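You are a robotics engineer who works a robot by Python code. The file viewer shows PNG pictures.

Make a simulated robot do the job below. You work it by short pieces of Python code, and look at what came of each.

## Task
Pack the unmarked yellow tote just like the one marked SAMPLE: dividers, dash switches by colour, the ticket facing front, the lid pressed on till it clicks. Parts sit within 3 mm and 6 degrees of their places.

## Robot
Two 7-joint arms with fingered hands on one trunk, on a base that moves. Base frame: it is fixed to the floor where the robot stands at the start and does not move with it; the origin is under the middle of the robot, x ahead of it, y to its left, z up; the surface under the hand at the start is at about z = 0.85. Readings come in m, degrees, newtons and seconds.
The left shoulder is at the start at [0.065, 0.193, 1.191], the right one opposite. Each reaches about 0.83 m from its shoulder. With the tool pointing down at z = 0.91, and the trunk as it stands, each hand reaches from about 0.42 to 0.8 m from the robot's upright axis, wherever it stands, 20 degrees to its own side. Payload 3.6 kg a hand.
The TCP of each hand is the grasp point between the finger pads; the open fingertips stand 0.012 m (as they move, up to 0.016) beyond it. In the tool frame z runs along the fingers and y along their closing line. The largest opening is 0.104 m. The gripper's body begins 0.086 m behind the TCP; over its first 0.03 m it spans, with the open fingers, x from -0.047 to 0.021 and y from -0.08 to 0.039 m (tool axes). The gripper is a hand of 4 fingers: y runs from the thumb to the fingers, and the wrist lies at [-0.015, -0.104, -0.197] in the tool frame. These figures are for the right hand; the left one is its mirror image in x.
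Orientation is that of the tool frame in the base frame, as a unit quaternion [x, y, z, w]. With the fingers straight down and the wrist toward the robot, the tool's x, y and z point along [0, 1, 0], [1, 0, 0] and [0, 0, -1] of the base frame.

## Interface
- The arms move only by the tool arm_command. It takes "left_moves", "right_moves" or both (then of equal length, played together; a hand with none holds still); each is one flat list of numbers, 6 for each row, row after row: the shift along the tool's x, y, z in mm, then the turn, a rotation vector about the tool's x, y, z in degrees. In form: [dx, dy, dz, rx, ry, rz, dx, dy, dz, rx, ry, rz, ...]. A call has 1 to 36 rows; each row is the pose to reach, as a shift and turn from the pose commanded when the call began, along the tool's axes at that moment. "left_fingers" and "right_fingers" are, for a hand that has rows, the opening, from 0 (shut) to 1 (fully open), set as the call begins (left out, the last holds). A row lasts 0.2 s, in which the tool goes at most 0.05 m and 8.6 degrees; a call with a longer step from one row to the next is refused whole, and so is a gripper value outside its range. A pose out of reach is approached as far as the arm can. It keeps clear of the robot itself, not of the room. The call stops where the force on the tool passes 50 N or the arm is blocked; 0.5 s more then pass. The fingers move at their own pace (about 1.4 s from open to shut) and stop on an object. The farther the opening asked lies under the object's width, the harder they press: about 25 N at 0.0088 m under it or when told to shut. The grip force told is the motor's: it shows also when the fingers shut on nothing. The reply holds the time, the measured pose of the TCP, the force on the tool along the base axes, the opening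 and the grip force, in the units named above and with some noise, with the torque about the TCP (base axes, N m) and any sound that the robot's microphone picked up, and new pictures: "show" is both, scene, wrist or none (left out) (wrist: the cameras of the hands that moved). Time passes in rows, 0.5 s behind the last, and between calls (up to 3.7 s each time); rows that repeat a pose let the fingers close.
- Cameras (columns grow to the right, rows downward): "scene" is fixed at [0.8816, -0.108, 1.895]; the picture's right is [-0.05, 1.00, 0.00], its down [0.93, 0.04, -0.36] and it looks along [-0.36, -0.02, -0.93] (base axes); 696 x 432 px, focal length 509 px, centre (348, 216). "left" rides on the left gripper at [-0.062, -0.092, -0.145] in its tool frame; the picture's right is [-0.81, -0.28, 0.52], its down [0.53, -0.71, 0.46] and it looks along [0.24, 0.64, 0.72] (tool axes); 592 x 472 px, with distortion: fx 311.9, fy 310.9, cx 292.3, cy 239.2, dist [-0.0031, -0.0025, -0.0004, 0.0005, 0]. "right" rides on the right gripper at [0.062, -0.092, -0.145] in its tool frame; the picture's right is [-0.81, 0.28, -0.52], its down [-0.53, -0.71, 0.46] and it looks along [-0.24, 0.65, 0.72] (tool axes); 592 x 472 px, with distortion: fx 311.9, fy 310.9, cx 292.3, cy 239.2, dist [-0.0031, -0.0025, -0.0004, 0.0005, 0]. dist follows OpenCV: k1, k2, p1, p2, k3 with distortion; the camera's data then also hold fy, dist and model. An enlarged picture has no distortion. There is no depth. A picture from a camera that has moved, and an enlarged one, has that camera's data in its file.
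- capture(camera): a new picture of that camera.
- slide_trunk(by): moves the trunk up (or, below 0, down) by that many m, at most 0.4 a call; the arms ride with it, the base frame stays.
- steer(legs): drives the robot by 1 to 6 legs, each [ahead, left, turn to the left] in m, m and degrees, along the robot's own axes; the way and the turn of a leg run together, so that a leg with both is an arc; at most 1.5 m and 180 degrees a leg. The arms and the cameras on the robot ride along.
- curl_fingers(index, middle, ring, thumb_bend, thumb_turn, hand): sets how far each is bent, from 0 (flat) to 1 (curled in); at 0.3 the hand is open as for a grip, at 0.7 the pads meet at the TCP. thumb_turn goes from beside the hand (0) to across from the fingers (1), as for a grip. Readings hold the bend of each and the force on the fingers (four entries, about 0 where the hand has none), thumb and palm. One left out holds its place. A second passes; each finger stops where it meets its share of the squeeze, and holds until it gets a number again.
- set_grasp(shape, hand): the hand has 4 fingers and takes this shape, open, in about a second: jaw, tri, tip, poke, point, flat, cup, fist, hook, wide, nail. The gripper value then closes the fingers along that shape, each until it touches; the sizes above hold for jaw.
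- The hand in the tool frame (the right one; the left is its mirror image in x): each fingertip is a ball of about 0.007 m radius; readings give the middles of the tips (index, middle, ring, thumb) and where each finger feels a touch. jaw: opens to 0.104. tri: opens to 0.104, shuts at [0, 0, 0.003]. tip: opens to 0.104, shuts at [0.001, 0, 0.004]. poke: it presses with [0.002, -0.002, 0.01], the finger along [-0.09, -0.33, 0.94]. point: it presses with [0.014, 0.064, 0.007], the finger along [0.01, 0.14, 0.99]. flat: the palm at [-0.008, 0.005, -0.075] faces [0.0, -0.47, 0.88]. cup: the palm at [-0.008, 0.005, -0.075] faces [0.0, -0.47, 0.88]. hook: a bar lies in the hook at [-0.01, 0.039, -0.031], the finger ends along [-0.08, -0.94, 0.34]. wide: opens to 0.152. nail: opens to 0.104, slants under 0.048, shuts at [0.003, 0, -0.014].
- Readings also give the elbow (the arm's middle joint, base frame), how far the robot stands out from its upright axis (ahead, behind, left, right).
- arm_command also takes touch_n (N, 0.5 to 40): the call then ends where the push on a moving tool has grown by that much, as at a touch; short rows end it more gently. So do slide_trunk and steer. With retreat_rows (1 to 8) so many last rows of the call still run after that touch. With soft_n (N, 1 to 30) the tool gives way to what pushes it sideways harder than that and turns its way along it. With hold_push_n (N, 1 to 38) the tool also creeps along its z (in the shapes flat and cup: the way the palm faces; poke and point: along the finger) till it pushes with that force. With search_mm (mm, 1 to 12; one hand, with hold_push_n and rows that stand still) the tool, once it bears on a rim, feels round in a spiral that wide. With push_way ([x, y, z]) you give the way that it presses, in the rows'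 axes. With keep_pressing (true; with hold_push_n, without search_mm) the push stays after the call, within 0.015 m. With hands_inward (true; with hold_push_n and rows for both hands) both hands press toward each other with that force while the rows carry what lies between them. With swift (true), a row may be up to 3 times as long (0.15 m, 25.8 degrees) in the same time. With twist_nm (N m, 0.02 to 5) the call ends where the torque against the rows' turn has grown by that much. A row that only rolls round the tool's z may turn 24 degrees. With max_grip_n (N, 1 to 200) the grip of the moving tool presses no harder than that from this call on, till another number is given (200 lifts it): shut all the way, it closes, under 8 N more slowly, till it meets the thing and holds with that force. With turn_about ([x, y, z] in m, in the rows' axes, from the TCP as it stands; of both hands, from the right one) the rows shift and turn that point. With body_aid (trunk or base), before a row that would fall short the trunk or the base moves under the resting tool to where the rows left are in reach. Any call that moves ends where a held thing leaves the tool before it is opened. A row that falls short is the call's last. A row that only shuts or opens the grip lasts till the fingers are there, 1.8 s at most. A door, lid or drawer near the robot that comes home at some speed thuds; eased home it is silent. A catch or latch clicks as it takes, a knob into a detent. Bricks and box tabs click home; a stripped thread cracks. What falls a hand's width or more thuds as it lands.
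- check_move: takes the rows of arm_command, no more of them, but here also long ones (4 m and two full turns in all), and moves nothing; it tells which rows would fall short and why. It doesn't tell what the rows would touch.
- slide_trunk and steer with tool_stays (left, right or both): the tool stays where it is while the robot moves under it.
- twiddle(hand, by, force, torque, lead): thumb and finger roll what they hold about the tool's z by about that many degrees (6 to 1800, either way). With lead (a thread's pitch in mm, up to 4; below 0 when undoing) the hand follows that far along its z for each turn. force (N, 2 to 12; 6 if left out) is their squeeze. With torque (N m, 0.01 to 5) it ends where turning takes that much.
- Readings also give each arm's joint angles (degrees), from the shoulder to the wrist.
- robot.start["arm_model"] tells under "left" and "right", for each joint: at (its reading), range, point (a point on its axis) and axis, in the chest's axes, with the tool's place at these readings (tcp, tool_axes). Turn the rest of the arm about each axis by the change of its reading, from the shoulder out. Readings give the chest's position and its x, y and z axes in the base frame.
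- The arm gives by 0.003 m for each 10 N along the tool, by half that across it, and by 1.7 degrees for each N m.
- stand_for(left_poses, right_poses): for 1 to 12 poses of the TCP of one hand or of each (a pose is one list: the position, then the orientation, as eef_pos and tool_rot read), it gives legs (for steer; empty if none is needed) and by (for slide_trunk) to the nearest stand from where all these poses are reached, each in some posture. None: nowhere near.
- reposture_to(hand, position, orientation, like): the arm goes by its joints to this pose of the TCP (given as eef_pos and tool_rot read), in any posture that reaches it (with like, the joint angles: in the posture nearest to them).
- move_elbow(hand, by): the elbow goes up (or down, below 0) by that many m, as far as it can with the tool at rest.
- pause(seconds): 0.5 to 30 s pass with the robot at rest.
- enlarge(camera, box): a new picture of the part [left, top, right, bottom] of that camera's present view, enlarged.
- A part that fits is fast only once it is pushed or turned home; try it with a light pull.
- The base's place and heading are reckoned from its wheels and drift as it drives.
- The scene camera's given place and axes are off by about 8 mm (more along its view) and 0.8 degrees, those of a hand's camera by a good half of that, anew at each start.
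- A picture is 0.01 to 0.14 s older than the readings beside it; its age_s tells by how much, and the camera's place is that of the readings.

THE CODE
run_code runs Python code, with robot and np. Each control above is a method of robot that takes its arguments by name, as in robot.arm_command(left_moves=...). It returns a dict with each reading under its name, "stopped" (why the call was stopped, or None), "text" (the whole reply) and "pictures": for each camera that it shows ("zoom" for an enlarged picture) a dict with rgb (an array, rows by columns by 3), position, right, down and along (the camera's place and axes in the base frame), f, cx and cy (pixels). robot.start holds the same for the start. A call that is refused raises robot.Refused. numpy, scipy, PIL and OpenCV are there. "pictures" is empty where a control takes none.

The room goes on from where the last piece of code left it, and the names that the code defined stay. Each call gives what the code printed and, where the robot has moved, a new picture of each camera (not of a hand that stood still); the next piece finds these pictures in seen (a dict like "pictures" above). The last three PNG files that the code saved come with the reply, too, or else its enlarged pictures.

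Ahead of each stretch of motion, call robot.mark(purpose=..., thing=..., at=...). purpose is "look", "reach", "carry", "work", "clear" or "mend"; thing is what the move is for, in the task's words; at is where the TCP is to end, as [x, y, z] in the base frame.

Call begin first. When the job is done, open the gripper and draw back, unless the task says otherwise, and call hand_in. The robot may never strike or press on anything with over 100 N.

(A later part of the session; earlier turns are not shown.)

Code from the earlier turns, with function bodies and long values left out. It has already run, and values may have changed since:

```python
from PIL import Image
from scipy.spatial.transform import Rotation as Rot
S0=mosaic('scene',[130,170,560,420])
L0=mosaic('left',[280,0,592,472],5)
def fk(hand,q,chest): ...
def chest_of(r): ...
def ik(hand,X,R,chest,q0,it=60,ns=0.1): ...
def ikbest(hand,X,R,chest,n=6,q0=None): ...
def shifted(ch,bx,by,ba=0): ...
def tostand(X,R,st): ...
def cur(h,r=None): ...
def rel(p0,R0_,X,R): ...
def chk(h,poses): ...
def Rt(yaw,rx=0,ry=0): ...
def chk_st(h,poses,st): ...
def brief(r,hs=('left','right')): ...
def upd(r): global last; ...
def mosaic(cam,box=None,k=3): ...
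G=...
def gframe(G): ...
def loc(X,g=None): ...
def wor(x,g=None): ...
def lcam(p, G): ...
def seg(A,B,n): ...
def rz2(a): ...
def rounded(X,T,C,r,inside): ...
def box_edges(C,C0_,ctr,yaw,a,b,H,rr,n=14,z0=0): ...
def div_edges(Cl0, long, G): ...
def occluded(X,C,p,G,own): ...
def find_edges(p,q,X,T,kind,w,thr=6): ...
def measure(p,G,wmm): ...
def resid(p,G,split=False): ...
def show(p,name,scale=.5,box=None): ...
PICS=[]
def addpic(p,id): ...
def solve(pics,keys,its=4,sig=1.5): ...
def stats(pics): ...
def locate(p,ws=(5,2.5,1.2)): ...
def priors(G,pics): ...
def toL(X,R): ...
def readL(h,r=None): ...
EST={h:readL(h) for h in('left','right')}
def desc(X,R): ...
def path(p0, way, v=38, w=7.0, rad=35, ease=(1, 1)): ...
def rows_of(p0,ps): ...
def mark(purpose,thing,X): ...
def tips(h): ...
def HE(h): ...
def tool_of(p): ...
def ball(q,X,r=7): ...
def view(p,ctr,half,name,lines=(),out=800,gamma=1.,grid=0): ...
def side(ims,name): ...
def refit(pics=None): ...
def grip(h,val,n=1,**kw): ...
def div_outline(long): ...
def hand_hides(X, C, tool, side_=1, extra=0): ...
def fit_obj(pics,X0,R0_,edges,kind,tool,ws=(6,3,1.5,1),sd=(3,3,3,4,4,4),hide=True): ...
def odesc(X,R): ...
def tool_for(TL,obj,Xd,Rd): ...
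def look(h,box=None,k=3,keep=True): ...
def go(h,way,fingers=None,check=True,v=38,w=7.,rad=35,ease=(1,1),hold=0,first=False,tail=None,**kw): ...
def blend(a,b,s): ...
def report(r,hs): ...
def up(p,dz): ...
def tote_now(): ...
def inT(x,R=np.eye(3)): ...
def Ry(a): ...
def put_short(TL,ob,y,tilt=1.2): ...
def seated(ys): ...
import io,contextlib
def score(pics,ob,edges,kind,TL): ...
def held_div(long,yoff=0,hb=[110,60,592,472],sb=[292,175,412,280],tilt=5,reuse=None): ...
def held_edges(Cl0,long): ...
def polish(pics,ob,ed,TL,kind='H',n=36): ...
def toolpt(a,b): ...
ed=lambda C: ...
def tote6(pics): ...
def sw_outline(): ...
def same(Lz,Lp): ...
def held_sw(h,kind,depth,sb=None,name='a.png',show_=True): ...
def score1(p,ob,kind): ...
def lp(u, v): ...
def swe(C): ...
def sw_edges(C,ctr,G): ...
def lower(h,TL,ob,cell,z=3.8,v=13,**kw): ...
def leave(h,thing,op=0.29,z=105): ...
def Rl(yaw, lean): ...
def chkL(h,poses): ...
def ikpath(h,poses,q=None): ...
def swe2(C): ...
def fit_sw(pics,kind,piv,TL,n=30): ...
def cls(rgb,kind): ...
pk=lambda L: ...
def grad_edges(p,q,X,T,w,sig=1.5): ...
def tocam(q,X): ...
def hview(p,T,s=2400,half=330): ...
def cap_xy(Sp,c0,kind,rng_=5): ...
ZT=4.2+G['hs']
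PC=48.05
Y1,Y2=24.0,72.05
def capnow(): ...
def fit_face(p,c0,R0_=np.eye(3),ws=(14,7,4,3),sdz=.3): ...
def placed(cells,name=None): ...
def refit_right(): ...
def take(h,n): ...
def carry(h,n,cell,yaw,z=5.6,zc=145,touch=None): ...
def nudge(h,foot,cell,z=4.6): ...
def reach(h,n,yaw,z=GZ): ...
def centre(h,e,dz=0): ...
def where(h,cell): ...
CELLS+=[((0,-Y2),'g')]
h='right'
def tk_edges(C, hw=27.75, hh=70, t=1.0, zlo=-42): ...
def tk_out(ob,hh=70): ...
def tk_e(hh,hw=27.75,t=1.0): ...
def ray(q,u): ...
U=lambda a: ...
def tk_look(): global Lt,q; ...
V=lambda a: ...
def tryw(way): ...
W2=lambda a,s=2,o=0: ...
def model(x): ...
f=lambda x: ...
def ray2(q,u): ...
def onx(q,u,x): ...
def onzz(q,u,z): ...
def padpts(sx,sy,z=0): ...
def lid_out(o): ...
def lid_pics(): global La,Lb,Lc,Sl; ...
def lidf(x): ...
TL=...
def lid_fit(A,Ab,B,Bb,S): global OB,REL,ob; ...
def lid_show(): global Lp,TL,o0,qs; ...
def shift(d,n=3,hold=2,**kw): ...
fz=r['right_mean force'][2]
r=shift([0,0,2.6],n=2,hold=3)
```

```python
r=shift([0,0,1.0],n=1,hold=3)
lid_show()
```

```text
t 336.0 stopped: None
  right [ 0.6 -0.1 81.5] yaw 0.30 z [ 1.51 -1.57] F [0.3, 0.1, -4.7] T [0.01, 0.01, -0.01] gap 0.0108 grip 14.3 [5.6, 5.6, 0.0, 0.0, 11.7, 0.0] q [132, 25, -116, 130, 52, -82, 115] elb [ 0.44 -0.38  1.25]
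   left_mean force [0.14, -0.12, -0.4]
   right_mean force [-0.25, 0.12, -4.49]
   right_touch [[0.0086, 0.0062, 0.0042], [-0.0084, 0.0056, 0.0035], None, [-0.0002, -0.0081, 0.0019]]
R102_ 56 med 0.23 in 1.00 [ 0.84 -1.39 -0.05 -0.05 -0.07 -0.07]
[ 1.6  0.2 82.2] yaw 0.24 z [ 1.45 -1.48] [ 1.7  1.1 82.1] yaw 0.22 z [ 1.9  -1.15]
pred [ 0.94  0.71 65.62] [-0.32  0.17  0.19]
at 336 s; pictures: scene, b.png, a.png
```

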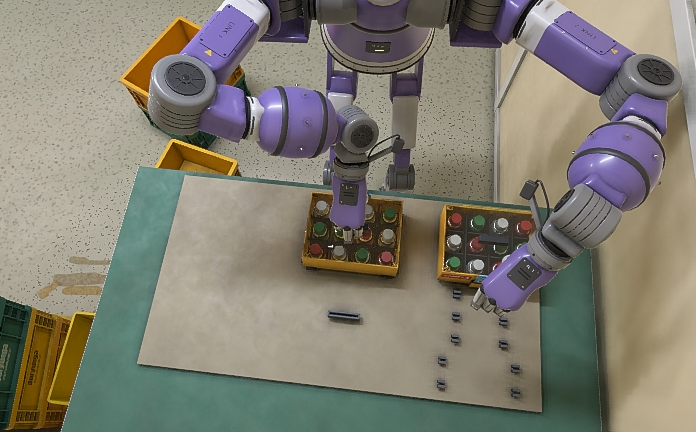

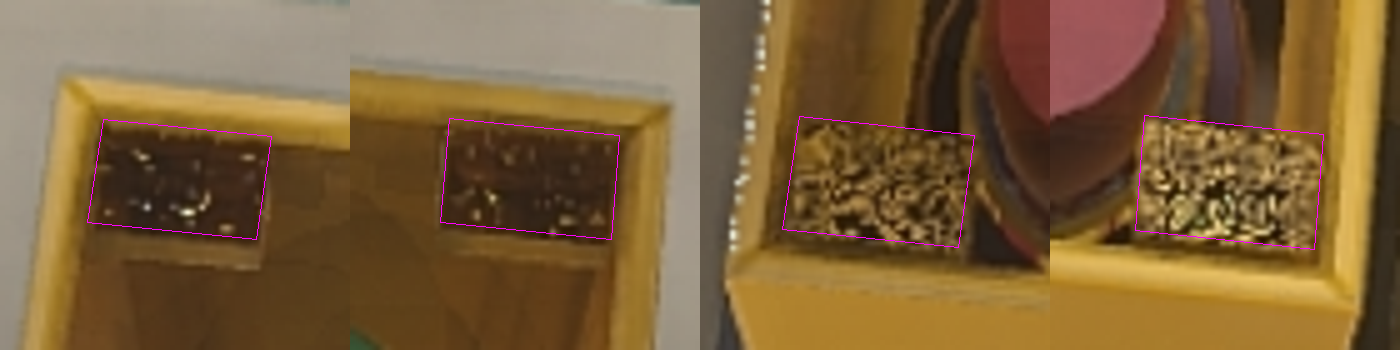

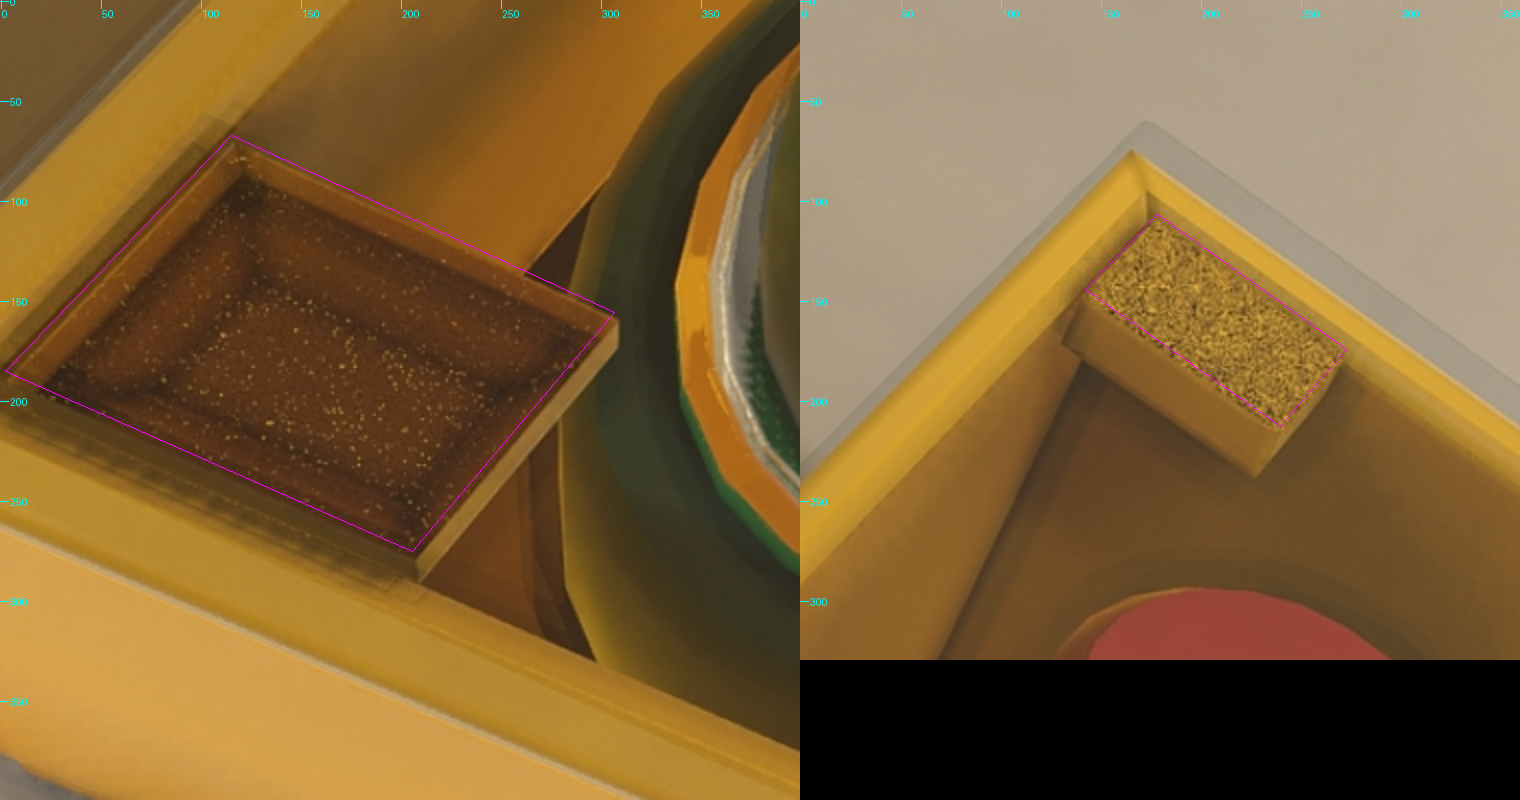

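```python
EST[h]=TL;p=TL[0]
end=np.array([50,-190,200.])
mark('clear','lid',end)
r=go(h,[(p+[0,0,62],TL[1]),(end,Rt(25))],fingers=.6,first=True,v=34,rad=35)
im,offs=placed(CELLS,None)
Sf=mosaic('scene',[290,178,560,300],5);Image.fromarray(Sf['rgb']).save('a.png')
Lp=look(h,[0,0,592,472],3);Image.fromarray(Lp['rgb']).resize((1184,944)).save('b.png')
```

```text
t 340.5 stopped: None
  right [  48.7 -190.5  200.8] yaw 24.95 z [0.23 0.39] F [0.1, -0.6, -0.2] T [0.01, -0.01, -0.01] gap 0.0604 grip 0.1 [0.1, 0.0, 0.0, 0.1, 0.1, 0.0] q [148, 72, -113, 124, 83, -59, 34] elb [ 0.26 -0.56  1.24]
tote [np.float64(0.79), np.float64(0.8), np.float64(0.08)] 40 0.26
   r (0, 24.0) off -5.5 -0.1 score 10
   g (48.05, 24.0) off 0.8 -0.6 score 58
   g (-48.05, 72.05) off 0.9 0.5 score 49
   w (0, 72.05) off 0.9 -0.2 score 53
   r (48.05, 72.05) off 2.1 0.8 score 57
   r (-48.05, -24.0) off 0.7 -1.0 score 58
   w (48.05, -24.0) off -0.4 -0.3 score 50
   w (-48.05, 24.0) off -0.2 -0.1 score 56
   g (0, -24.0) off -5.5 -0.3 score 12
   r (48.05, -72.05) off 1.5 -0.3 score 38
   w (-48.05, -72.05) off 1.0 -0.7 score 59
   g (0, -72.05) off -4.1 4.1 score 14
R103_ 63 med 0.18 in 1.00 [ 0.3   0.1   0.41  0.05 -0.08 -0.  ]
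at 341 s; pictures: scene, right, a.png, b.png
```

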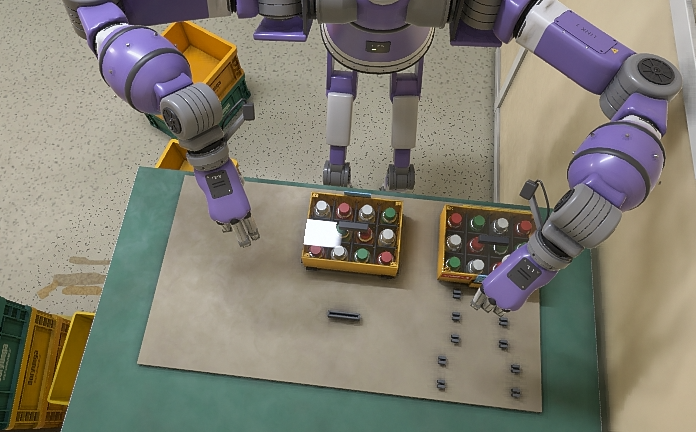

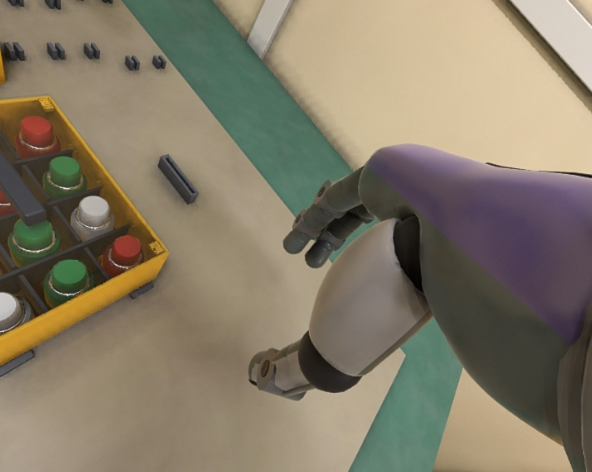

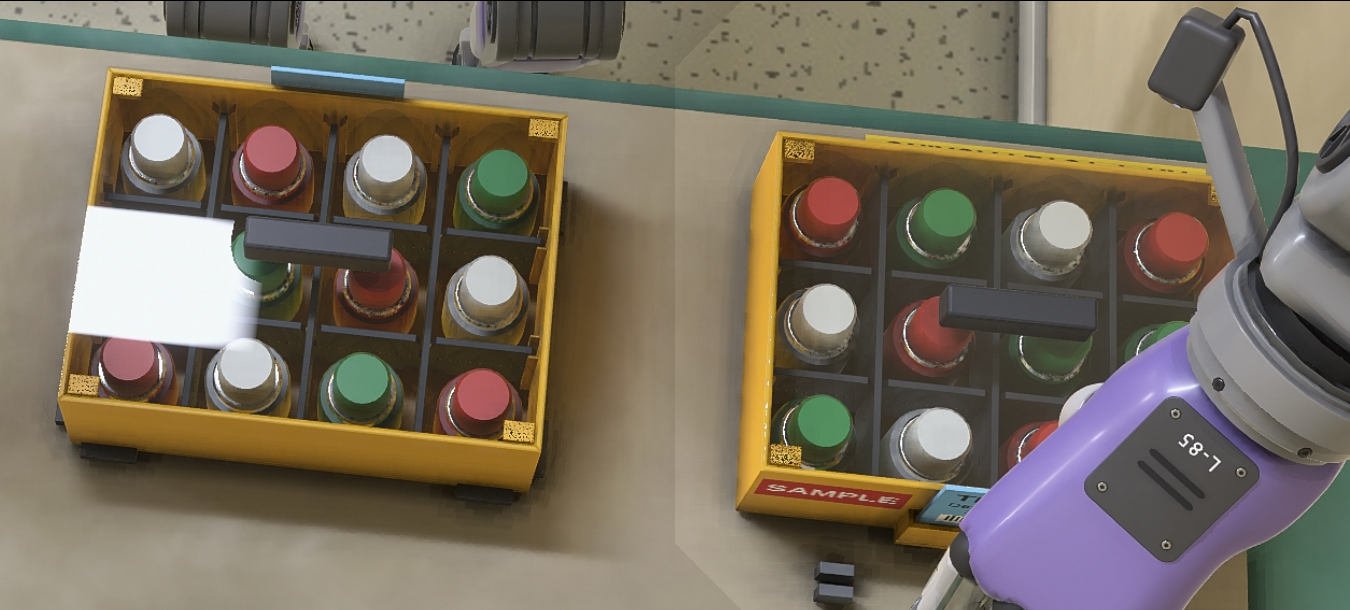

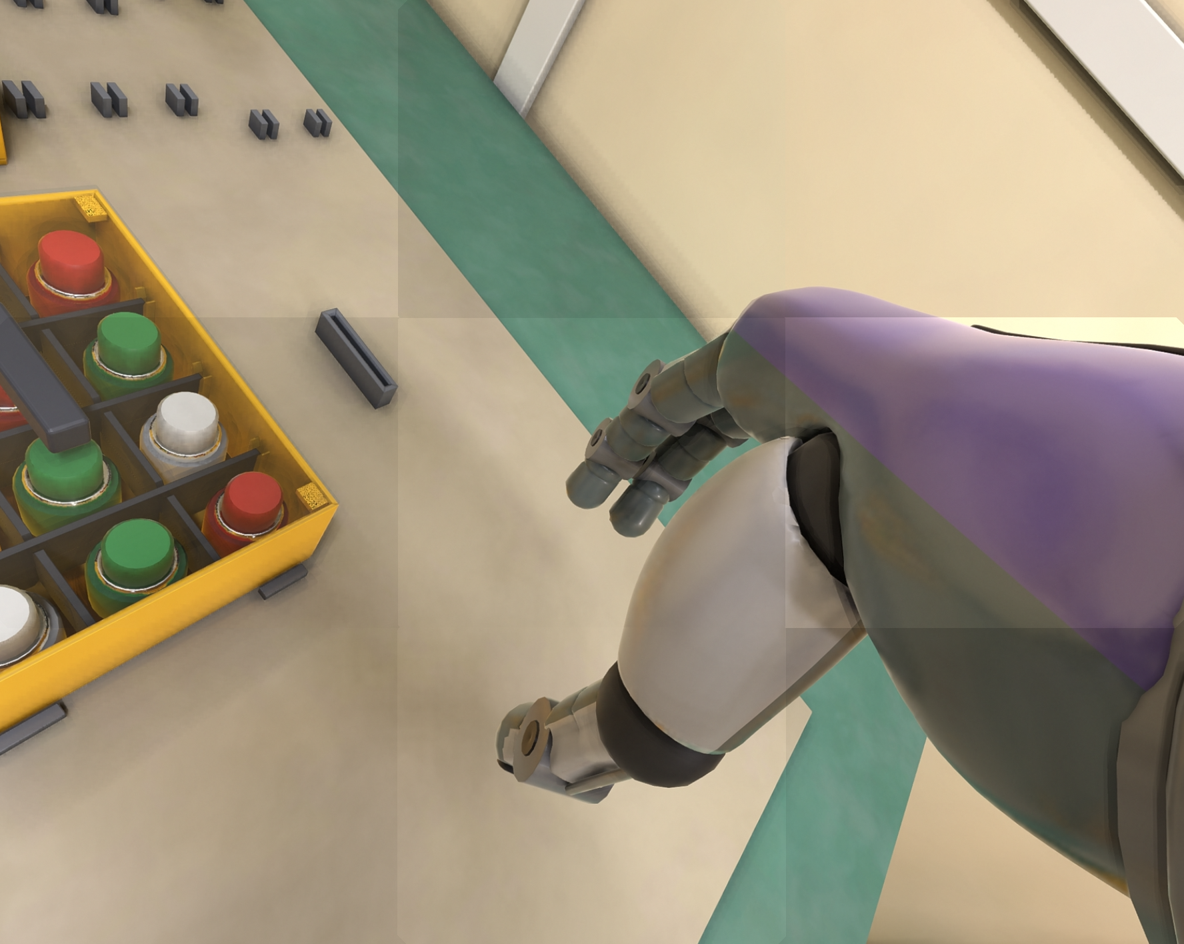

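```python
for P_,cells in[(PICS[-1],[(0,-Y2),(0,-Y1),(PC,Y2),(PC,-Y2)]),(PICS[-2],[(0,Y1),(PC,Y2),(0,Y2)])]:
    for cell in cells:
        c0=inT([cell[0],cell[1],ZT])[0]
        with contextlib.redirect_stdout(io.StringIO()) as f_: f,ol=fit_face(P_,c0,ws=(7,4,3,2),sdz=.05)
        print(P_['id'],cell,(f-c0).round(1),f_.getvalue()[-9:-1])
Sk=mosaic('scene',[335,180,382,208],6)
tko=fit_obj([Sk],np.array([-74.5,.5,79.8]),Rot.from_rotvec([0,1.5,0],degrees=True).as_matrix(),lambda C:tk_edges(C,zlo=-12),'k',TL,ws=(2,1),hide=False,sd=(2,2,.2,.3,.3,2));print('ours',tko[0].round(1),Rot.from_matrix(tko[1]).as_rotvec(degrees=True).round(1))
tks=fit_obj([S0,L0],np.array([G['sx']+76,G['sy'],80.5]),np.eye(3),lambda C:tk_edges(C,zlo=-12 ),'k',TL,ws=(3,2,1),hide=False,sd=(2,2,2,.3,.3,2));print('sample',(tks[0]-[G['sx'],G['sy'],0]).round(1),Rot.from_matrix(tks[1]).as_rotvec(degrees=True).round(1))
side([view(Sk,np.array([-75,0,75.]),(130,70),None,tk_out(tko,12),650),view(S0,tks[0]-[0,0,10],(130,90),None,tk_out(tks,69),650)],'a.png')
```

```text
R103_ (0, -72.05) [1.  0.5 0. ] 55 of 60
R103_ (0, -24.0) [-1.2 -0.8  0. ] 36 of 60
R103_ (48.05, 72.05) [1.9 0.7 0. ] 59 of 60
R103_ (48.05, -72.05) [ 1.3 -0.4  0. ] 56 of 60
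R102_ (0, 24.0) [0.5 0.7 0. ] 44 of 60
R102_ (48.05, 72.05) [1.8 0.7 0. ] 56 of 60
R102_ (0, 72.05) [ 0.6 -0.2  0. ] 54 of 60
  fit [(12, 0.31, 12)] sd [0.63 0.19 0.29 0.43 0.43 2.05]
ours [-74.    1.   79.8] [ 0.   1.5 -0.4]
  fit [(44, 0.24, 44), (44, 0.89, 30)] sd [0.06 0.13 0.13 0.34 0.43 0.19]
sample [76.5 -0.1 81.6] [-0.1 -0.1 -0.2]
at 341 s; pictures: a.png
```

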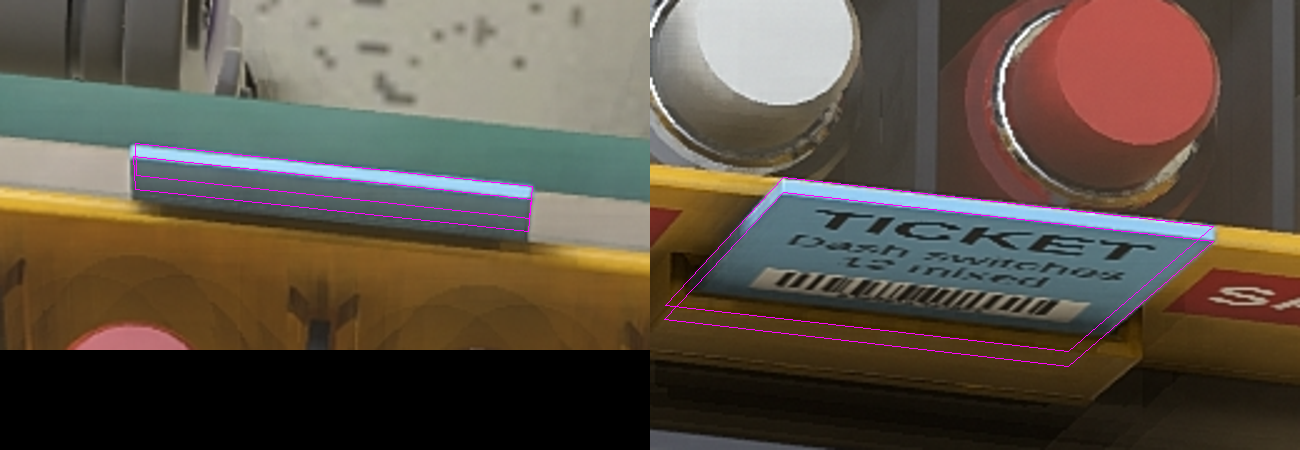

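Request:
hand_in()

```text
Handed in.
```

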